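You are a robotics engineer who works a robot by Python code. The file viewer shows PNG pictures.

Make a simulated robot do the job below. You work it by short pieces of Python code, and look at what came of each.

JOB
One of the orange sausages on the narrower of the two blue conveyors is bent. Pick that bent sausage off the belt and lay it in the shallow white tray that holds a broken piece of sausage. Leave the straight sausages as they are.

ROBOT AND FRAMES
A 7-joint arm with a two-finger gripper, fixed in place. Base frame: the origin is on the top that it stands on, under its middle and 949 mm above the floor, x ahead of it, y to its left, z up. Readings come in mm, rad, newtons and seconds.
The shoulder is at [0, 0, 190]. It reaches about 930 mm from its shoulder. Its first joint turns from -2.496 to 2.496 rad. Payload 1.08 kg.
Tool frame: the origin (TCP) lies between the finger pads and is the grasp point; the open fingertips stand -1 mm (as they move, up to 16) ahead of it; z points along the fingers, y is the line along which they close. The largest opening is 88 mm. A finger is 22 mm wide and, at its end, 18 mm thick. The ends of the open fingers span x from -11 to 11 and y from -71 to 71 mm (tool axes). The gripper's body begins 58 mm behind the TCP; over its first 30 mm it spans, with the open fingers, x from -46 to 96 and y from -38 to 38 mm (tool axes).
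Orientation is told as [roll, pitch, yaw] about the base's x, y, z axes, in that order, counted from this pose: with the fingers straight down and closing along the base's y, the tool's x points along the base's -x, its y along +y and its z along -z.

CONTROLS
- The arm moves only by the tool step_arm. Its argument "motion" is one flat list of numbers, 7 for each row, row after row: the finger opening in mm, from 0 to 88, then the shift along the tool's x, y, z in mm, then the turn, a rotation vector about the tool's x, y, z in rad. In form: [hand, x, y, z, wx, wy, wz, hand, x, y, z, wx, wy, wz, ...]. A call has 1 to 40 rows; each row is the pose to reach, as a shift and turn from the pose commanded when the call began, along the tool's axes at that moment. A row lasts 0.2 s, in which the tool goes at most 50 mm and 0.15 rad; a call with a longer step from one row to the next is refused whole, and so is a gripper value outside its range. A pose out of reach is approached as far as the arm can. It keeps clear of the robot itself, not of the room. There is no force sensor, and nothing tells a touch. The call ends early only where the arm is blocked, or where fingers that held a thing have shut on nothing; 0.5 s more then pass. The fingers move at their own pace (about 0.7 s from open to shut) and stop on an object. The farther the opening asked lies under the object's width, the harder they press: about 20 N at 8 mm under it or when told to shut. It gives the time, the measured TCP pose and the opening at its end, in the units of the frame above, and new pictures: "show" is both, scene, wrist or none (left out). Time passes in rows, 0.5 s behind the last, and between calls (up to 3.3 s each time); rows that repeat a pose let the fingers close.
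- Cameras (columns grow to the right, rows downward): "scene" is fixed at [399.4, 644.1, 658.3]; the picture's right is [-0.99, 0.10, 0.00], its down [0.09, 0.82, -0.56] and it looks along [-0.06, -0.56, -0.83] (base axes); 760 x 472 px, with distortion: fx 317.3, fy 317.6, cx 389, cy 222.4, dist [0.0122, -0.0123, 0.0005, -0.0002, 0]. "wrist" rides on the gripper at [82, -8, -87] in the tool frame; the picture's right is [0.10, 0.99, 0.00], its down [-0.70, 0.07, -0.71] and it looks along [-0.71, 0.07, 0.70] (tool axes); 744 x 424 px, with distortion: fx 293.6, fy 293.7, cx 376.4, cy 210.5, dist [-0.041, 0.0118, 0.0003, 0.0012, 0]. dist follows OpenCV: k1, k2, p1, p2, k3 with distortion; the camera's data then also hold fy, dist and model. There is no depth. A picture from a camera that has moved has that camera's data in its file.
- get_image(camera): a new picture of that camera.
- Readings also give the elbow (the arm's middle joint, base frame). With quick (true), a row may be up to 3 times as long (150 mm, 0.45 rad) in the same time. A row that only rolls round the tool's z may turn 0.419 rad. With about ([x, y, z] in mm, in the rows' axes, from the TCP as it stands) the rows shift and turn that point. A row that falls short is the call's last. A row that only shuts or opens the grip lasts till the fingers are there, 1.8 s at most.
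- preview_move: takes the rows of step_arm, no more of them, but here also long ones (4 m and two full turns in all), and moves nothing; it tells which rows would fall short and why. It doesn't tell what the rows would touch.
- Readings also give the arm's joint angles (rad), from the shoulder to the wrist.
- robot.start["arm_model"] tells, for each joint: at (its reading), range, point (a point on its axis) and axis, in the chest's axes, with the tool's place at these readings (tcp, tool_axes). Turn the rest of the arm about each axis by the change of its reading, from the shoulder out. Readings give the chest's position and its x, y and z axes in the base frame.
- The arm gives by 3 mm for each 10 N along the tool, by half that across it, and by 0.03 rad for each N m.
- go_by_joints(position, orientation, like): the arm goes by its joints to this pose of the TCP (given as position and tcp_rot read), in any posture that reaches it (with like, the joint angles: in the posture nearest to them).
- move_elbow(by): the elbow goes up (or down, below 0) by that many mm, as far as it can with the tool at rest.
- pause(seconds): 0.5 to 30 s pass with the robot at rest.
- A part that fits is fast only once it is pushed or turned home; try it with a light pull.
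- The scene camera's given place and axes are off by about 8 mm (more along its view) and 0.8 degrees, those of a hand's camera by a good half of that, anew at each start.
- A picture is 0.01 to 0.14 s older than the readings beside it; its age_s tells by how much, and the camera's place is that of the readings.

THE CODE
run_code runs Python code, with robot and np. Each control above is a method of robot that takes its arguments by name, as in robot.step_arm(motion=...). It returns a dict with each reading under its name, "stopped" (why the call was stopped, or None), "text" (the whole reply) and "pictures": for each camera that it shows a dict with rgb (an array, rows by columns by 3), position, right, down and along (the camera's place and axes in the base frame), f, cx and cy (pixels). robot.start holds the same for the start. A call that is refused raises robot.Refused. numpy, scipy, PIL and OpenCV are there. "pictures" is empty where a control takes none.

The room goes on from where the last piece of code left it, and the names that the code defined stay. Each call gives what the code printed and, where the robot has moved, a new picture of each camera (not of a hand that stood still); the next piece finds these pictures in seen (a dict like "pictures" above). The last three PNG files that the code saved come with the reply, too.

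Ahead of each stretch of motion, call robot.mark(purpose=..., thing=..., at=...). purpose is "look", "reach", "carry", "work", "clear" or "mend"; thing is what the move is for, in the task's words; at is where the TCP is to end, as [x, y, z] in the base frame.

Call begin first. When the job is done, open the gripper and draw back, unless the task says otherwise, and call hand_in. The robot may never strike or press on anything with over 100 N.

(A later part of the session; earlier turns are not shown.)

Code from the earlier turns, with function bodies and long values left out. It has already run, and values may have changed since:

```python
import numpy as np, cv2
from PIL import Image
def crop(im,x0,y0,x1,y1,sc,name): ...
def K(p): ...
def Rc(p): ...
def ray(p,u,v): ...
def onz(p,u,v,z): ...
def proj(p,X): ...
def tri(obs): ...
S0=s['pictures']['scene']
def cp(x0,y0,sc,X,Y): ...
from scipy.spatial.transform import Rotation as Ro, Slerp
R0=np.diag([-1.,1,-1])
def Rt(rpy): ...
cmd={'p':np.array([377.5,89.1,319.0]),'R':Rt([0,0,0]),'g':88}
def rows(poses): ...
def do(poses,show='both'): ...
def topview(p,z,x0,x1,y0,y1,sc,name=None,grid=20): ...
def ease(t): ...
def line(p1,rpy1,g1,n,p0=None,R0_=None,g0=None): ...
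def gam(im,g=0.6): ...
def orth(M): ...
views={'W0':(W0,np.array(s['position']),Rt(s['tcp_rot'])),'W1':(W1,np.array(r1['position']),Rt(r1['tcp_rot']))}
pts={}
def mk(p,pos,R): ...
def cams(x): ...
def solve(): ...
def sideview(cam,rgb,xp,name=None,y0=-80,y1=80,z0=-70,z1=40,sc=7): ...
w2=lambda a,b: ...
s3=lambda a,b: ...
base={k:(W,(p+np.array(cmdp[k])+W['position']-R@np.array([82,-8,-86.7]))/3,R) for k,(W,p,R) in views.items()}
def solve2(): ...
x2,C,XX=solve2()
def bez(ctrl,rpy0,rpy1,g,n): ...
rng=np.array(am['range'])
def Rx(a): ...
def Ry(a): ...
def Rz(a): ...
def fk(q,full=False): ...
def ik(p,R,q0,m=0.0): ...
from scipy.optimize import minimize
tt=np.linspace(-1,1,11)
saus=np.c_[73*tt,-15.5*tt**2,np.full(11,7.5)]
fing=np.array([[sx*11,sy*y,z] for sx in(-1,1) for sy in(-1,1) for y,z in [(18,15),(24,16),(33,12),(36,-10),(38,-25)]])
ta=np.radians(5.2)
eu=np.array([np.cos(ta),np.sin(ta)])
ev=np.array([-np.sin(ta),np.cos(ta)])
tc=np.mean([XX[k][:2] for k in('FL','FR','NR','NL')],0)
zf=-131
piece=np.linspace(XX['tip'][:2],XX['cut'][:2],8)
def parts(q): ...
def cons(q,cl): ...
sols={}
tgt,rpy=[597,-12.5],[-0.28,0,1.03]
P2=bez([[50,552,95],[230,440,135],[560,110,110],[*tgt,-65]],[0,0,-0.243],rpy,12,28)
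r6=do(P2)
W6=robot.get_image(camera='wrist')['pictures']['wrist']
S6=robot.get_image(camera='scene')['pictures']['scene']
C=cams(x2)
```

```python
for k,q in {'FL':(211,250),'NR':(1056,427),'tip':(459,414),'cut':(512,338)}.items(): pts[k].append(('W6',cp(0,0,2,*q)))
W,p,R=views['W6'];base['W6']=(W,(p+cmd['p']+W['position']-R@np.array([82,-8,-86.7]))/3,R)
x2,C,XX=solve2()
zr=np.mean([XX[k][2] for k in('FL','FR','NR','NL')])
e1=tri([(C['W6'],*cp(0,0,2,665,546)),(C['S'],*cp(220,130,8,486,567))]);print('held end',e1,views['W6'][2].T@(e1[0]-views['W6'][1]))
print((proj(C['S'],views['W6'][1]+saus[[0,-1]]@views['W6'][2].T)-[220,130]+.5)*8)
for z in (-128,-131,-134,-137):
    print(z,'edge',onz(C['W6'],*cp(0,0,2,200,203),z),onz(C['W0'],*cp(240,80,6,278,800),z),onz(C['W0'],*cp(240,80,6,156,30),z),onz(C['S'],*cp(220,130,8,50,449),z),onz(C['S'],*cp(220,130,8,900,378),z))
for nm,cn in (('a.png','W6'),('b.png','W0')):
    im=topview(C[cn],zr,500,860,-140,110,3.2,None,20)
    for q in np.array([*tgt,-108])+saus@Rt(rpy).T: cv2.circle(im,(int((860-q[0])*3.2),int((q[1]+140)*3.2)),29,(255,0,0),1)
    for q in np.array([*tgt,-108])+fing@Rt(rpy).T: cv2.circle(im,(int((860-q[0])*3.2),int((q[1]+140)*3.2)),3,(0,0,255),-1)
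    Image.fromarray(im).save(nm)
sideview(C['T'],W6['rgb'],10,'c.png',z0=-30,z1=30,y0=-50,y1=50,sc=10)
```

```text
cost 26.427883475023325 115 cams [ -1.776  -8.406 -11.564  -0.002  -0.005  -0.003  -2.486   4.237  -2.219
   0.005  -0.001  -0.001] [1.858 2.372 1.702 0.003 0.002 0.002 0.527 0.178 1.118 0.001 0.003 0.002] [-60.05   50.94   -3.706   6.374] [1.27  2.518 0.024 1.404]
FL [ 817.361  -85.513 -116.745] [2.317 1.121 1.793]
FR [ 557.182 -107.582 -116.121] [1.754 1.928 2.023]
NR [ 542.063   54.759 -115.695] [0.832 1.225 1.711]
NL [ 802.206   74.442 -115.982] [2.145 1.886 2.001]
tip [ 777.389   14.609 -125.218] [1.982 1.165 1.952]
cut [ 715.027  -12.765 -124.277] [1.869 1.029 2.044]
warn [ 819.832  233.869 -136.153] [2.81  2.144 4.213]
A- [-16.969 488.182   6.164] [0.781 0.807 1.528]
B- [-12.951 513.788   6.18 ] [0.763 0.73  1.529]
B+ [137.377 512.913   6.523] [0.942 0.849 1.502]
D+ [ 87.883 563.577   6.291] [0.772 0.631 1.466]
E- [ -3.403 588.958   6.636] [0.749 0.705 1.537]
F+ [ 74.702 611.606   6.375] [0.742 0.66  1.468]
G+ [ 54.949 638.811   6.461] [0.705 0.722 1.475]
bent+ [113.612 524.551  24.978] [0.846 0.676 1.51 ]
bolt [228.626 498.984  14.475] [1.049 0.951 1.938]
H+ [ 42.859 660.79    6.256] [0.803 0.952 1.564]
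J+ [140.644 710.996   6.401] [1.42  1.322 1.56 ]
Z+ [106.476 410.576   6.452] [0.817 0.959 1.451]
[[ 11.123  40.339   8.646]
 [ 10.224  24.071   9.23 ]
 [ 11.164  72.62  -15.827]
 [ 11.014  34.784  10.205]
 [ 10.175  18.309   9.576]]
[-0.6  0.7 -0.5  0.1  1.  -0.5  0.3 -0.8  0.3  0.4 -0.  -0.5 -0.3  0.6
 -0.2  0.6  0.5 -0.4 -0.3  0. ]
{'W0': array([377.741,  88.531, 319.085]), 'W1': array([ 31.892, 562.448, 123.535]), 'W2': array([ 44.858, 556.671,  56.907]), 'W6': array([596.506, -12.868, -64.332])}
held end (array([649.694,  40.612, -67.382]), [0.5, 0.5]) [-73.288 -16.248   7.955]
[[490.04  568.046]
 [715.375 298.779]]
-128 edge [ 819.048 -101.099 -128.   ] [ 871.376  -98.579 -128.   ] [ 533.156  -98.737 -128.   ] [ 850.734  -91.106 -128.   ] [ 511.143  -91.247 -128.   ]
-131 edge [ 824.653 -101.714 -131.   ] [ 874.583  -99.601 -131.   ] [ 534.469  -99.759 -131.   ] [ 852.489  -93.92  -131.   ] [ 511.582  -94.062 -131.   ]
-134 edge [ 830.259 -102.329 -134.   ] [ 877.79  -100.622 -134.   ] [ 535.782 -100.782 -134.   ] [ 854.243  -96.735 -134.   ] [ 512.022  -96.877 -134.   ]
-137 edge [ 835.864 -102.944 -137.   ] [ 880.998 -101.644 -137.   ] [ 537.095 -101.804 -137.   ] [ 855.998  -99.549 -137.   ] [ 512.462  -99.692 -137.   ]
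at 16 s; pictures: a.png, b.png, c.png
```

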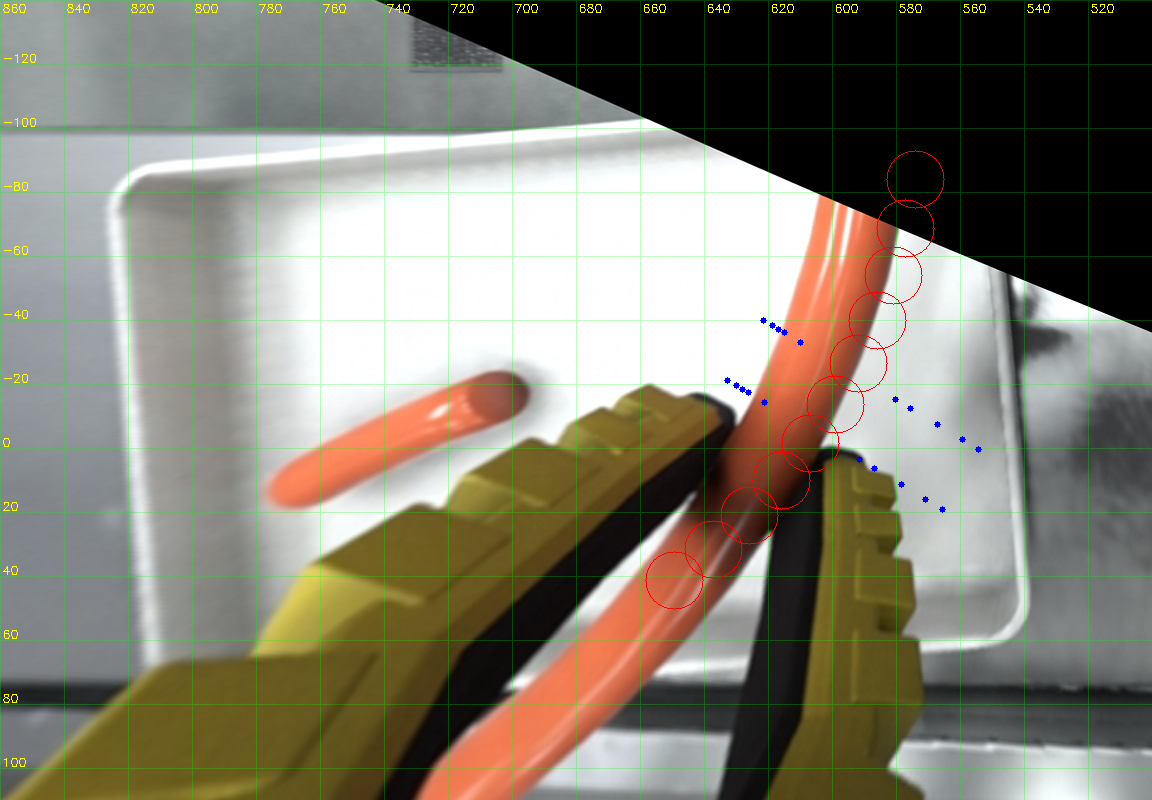

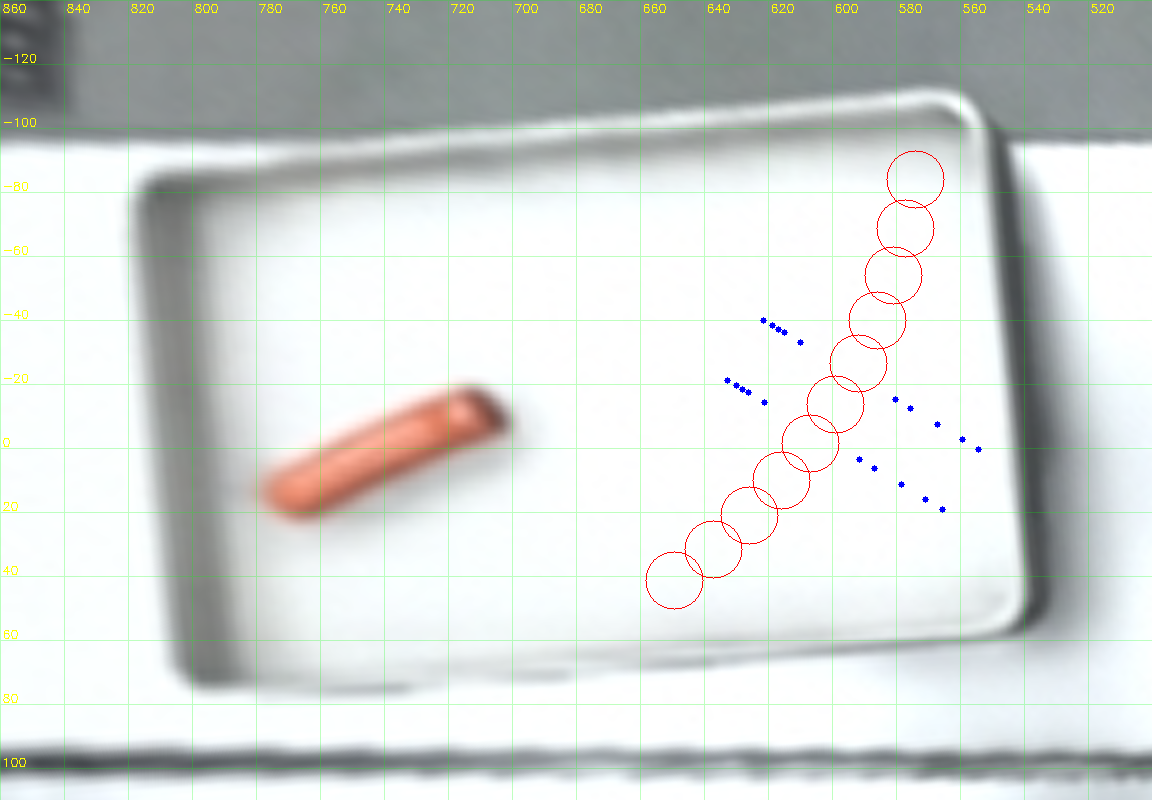

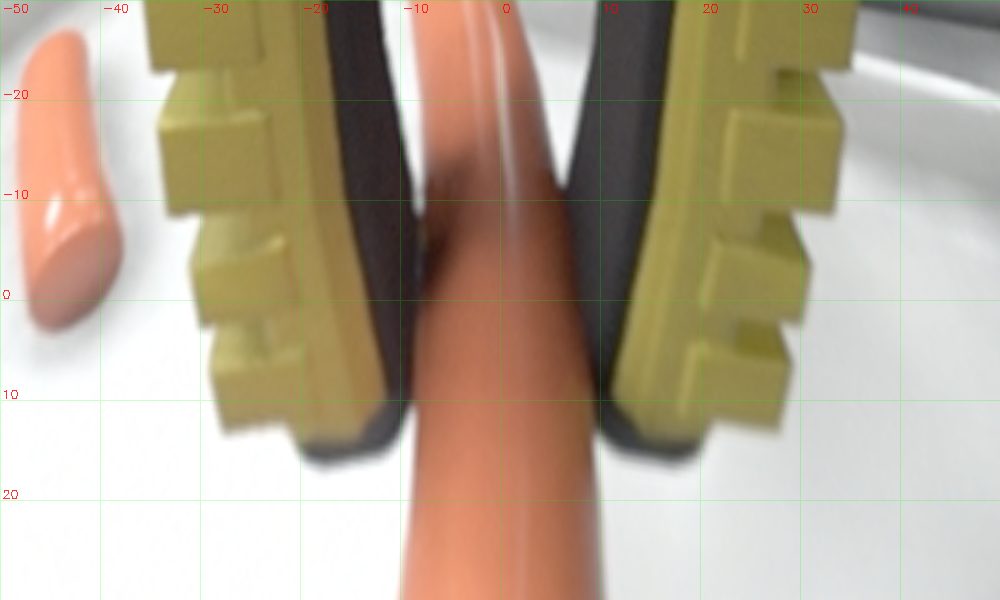

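```python
P=line([598,-12.5,-112],rpy,12,6)
pv=robot.preview_move(motion=rows(P))['text'];print(pv)
if 'every row' in pv:
    robot.mark(purpose='carry',thing='bent sausage',at=[598,-12.5,-112])
    r7=do(P)
    crop(r7['pictures']['wrist']['rgb'],0,0,744,424,2,'a.png')
    crop(r7['pictures']['scene']['rgb'],220,130,360,240,8,'b.png')
```

```text
every row is in reach
time: 17.4
position: [596.8, -12.3, -111.1]
tcp_rot: [-0.277, -0.002, 1.026]
grip_width: 15.3
joint angles: [0.072, 0.649, -0.072, 0.035, -0.279, 0.279, -0.806]
elbow: [396.2, 8.9, 200.0]
joints allow a turn about the tool's z of: [3.84, -2.094]
chest position: [1.1, 0.4, 274.6]
chest axes: [[1.0, 0.0, 0.0], [0.0, 1.0, 0.0], [0.0, 0.0, 1.0]]
at 17 s; pictures: scene, wrist, a.png, b.png
```

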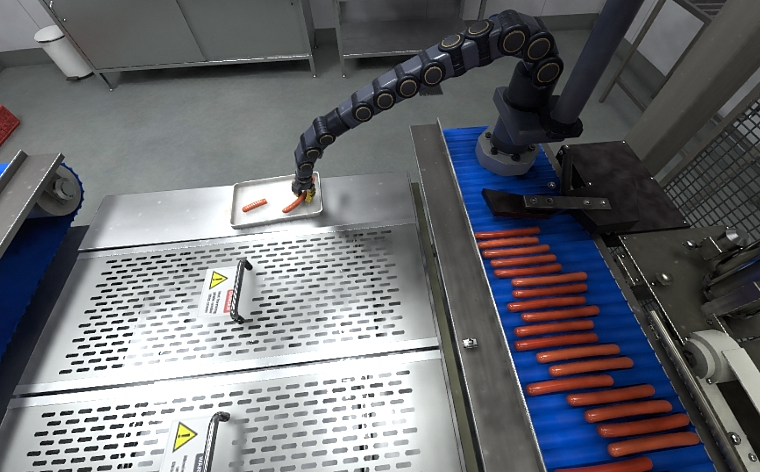

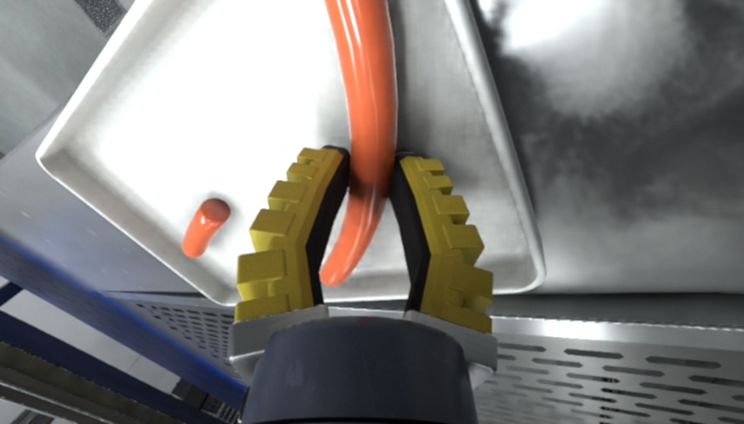

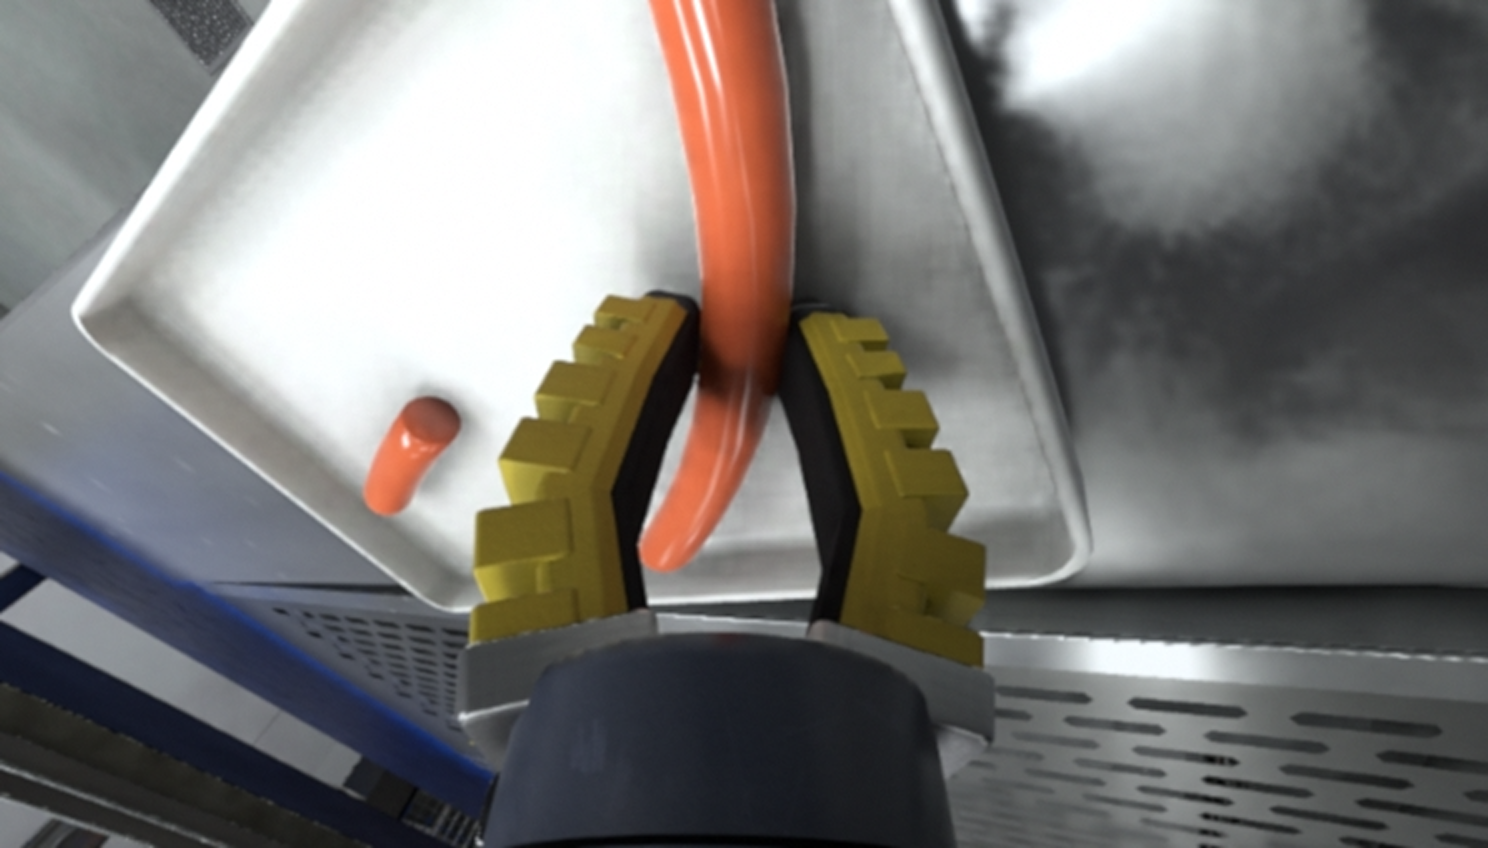

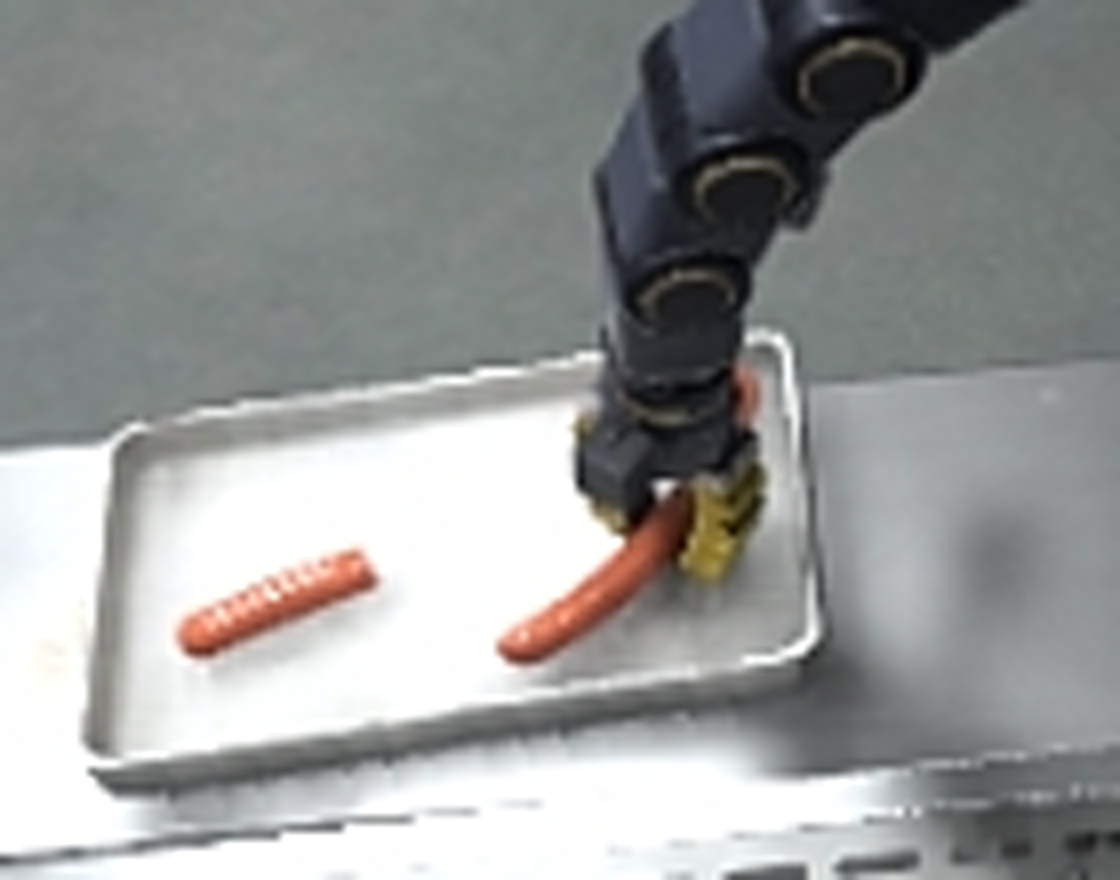

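```python
robot.mark(purpose='clear',thing='bent sausage',at=[580,-5,30])
P=[(g,cmd['p'],cmd['R']) for g in (18,22,28)]
up=line([580,-5,30],rpy,28,9,g0=28)
up=[(float(np.interp(p[2],[-85,15],[28,88])),p,R) for g,p,R in up]
print(robot.preview_move(motion=rows(P+up))['text'])
r8=do(P+up)
W8=robot.get_image(camera='wrist')['pictures']['wrist'];S8=robot.get_image(camera='scene')['pictures']['scene']
crop(S8['rgb'],220,130,360,240,8,'a.png')
a=cv2.resize(S0['rgb'][215:472,465:715],None,fx=3,fy=3,interpolation=cv2.INTER_CUBIC);b=cv2.resize(S8['rgb'][215:472,465:715],None,fx=3,fy=3,interpolation=cv2.INTER_CUBIC)
Image.fromarray(np.hstack([a,b])).save('b.png')
```

```text
every row is in reach
time: 20.1
position: [581.3, -3.3, 31.0]
tcp_rot: [-0.278, -0.001, 1.033]
grip_width: 86.3
joint angles: [0.07, 0.452, -0.094, 0.216, -0.197, 0.234, -0.775]
elbow: [392.7, 17.2, 357.8]
joints allow a turn about the tool's z of: [4.189, -2.269]
chest position: [1.1, 0.4, 274.6]
chest axes: [[1.0, 0.0, 0.0], [0.0, 1.0, 0.0], [0.0, 0.0, 1.0]]
at 20 s; pictures: scene, wrist, a.png, b.png
```

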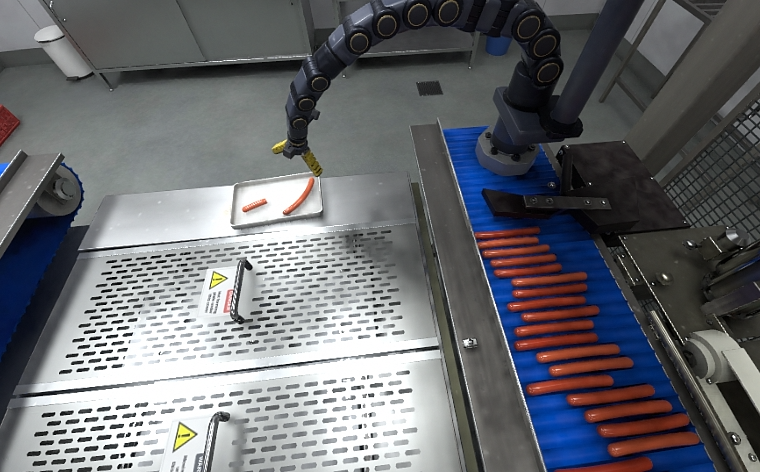

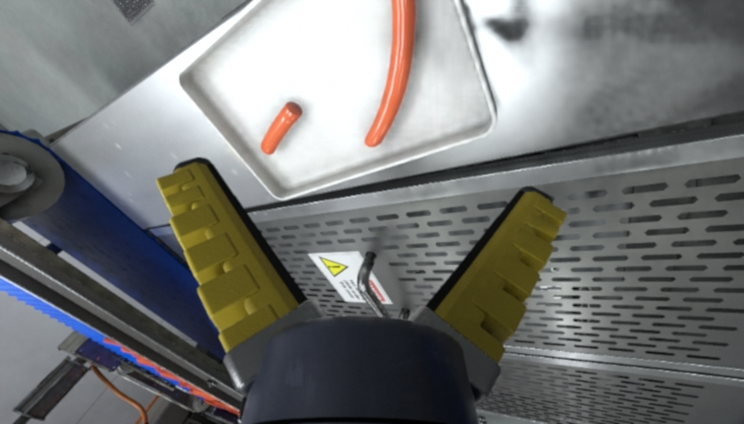

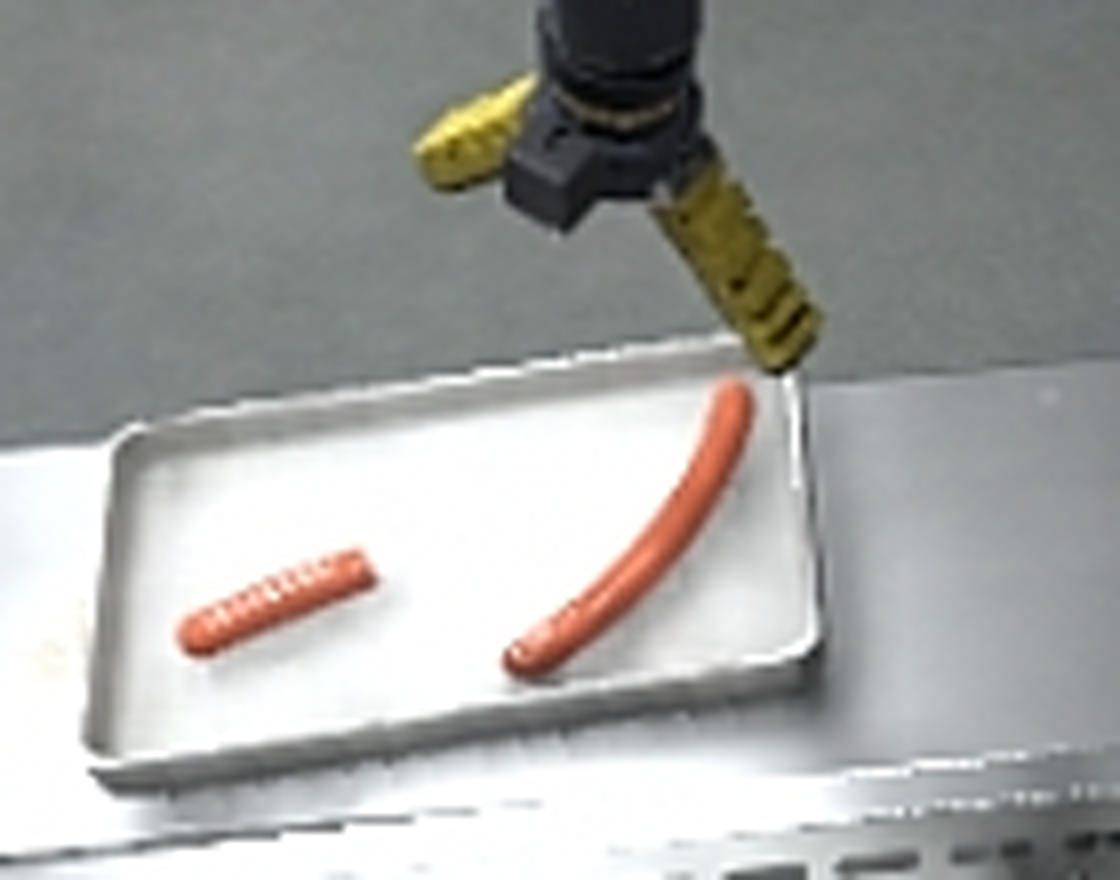

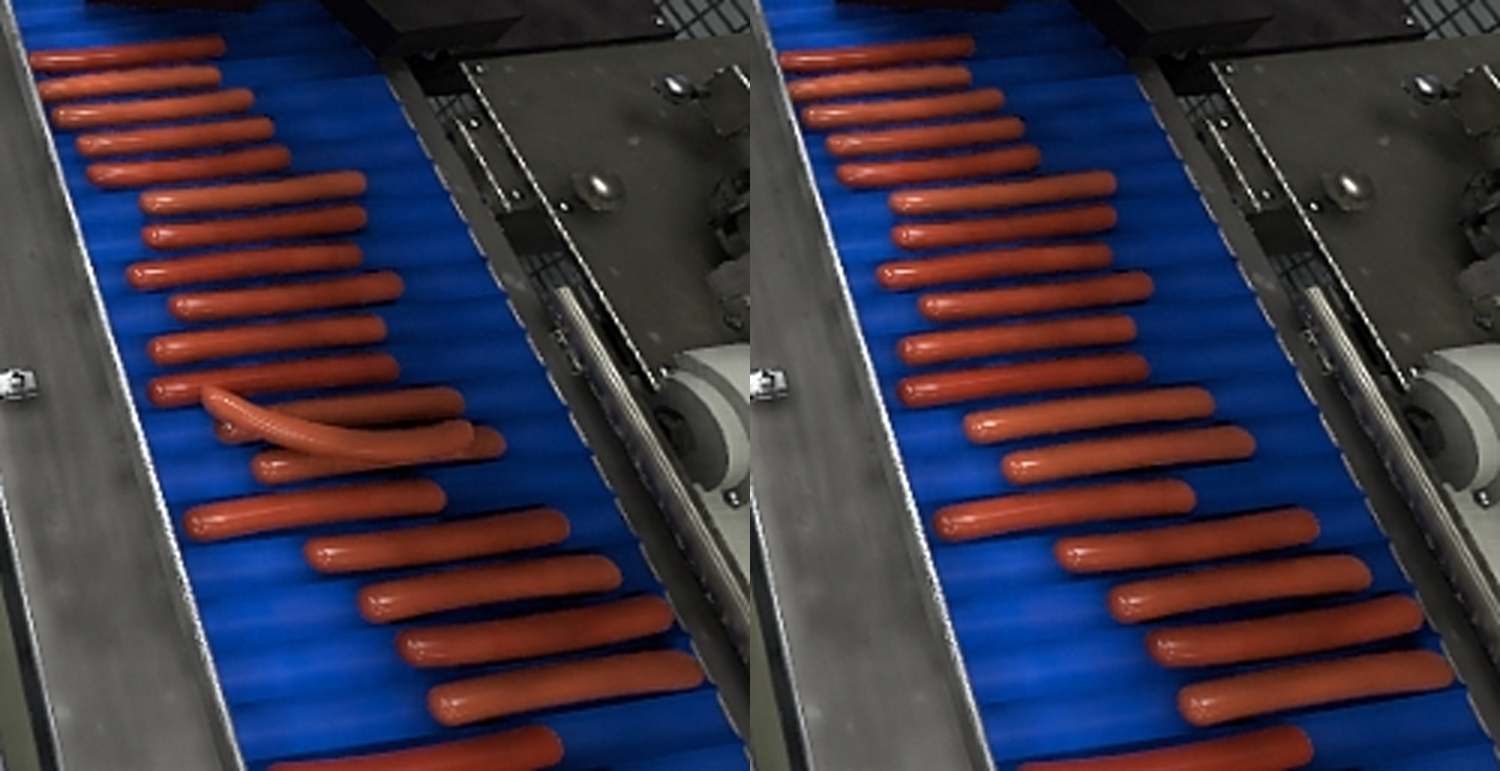

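Request:
hand_in()

```text
Handed in.
```

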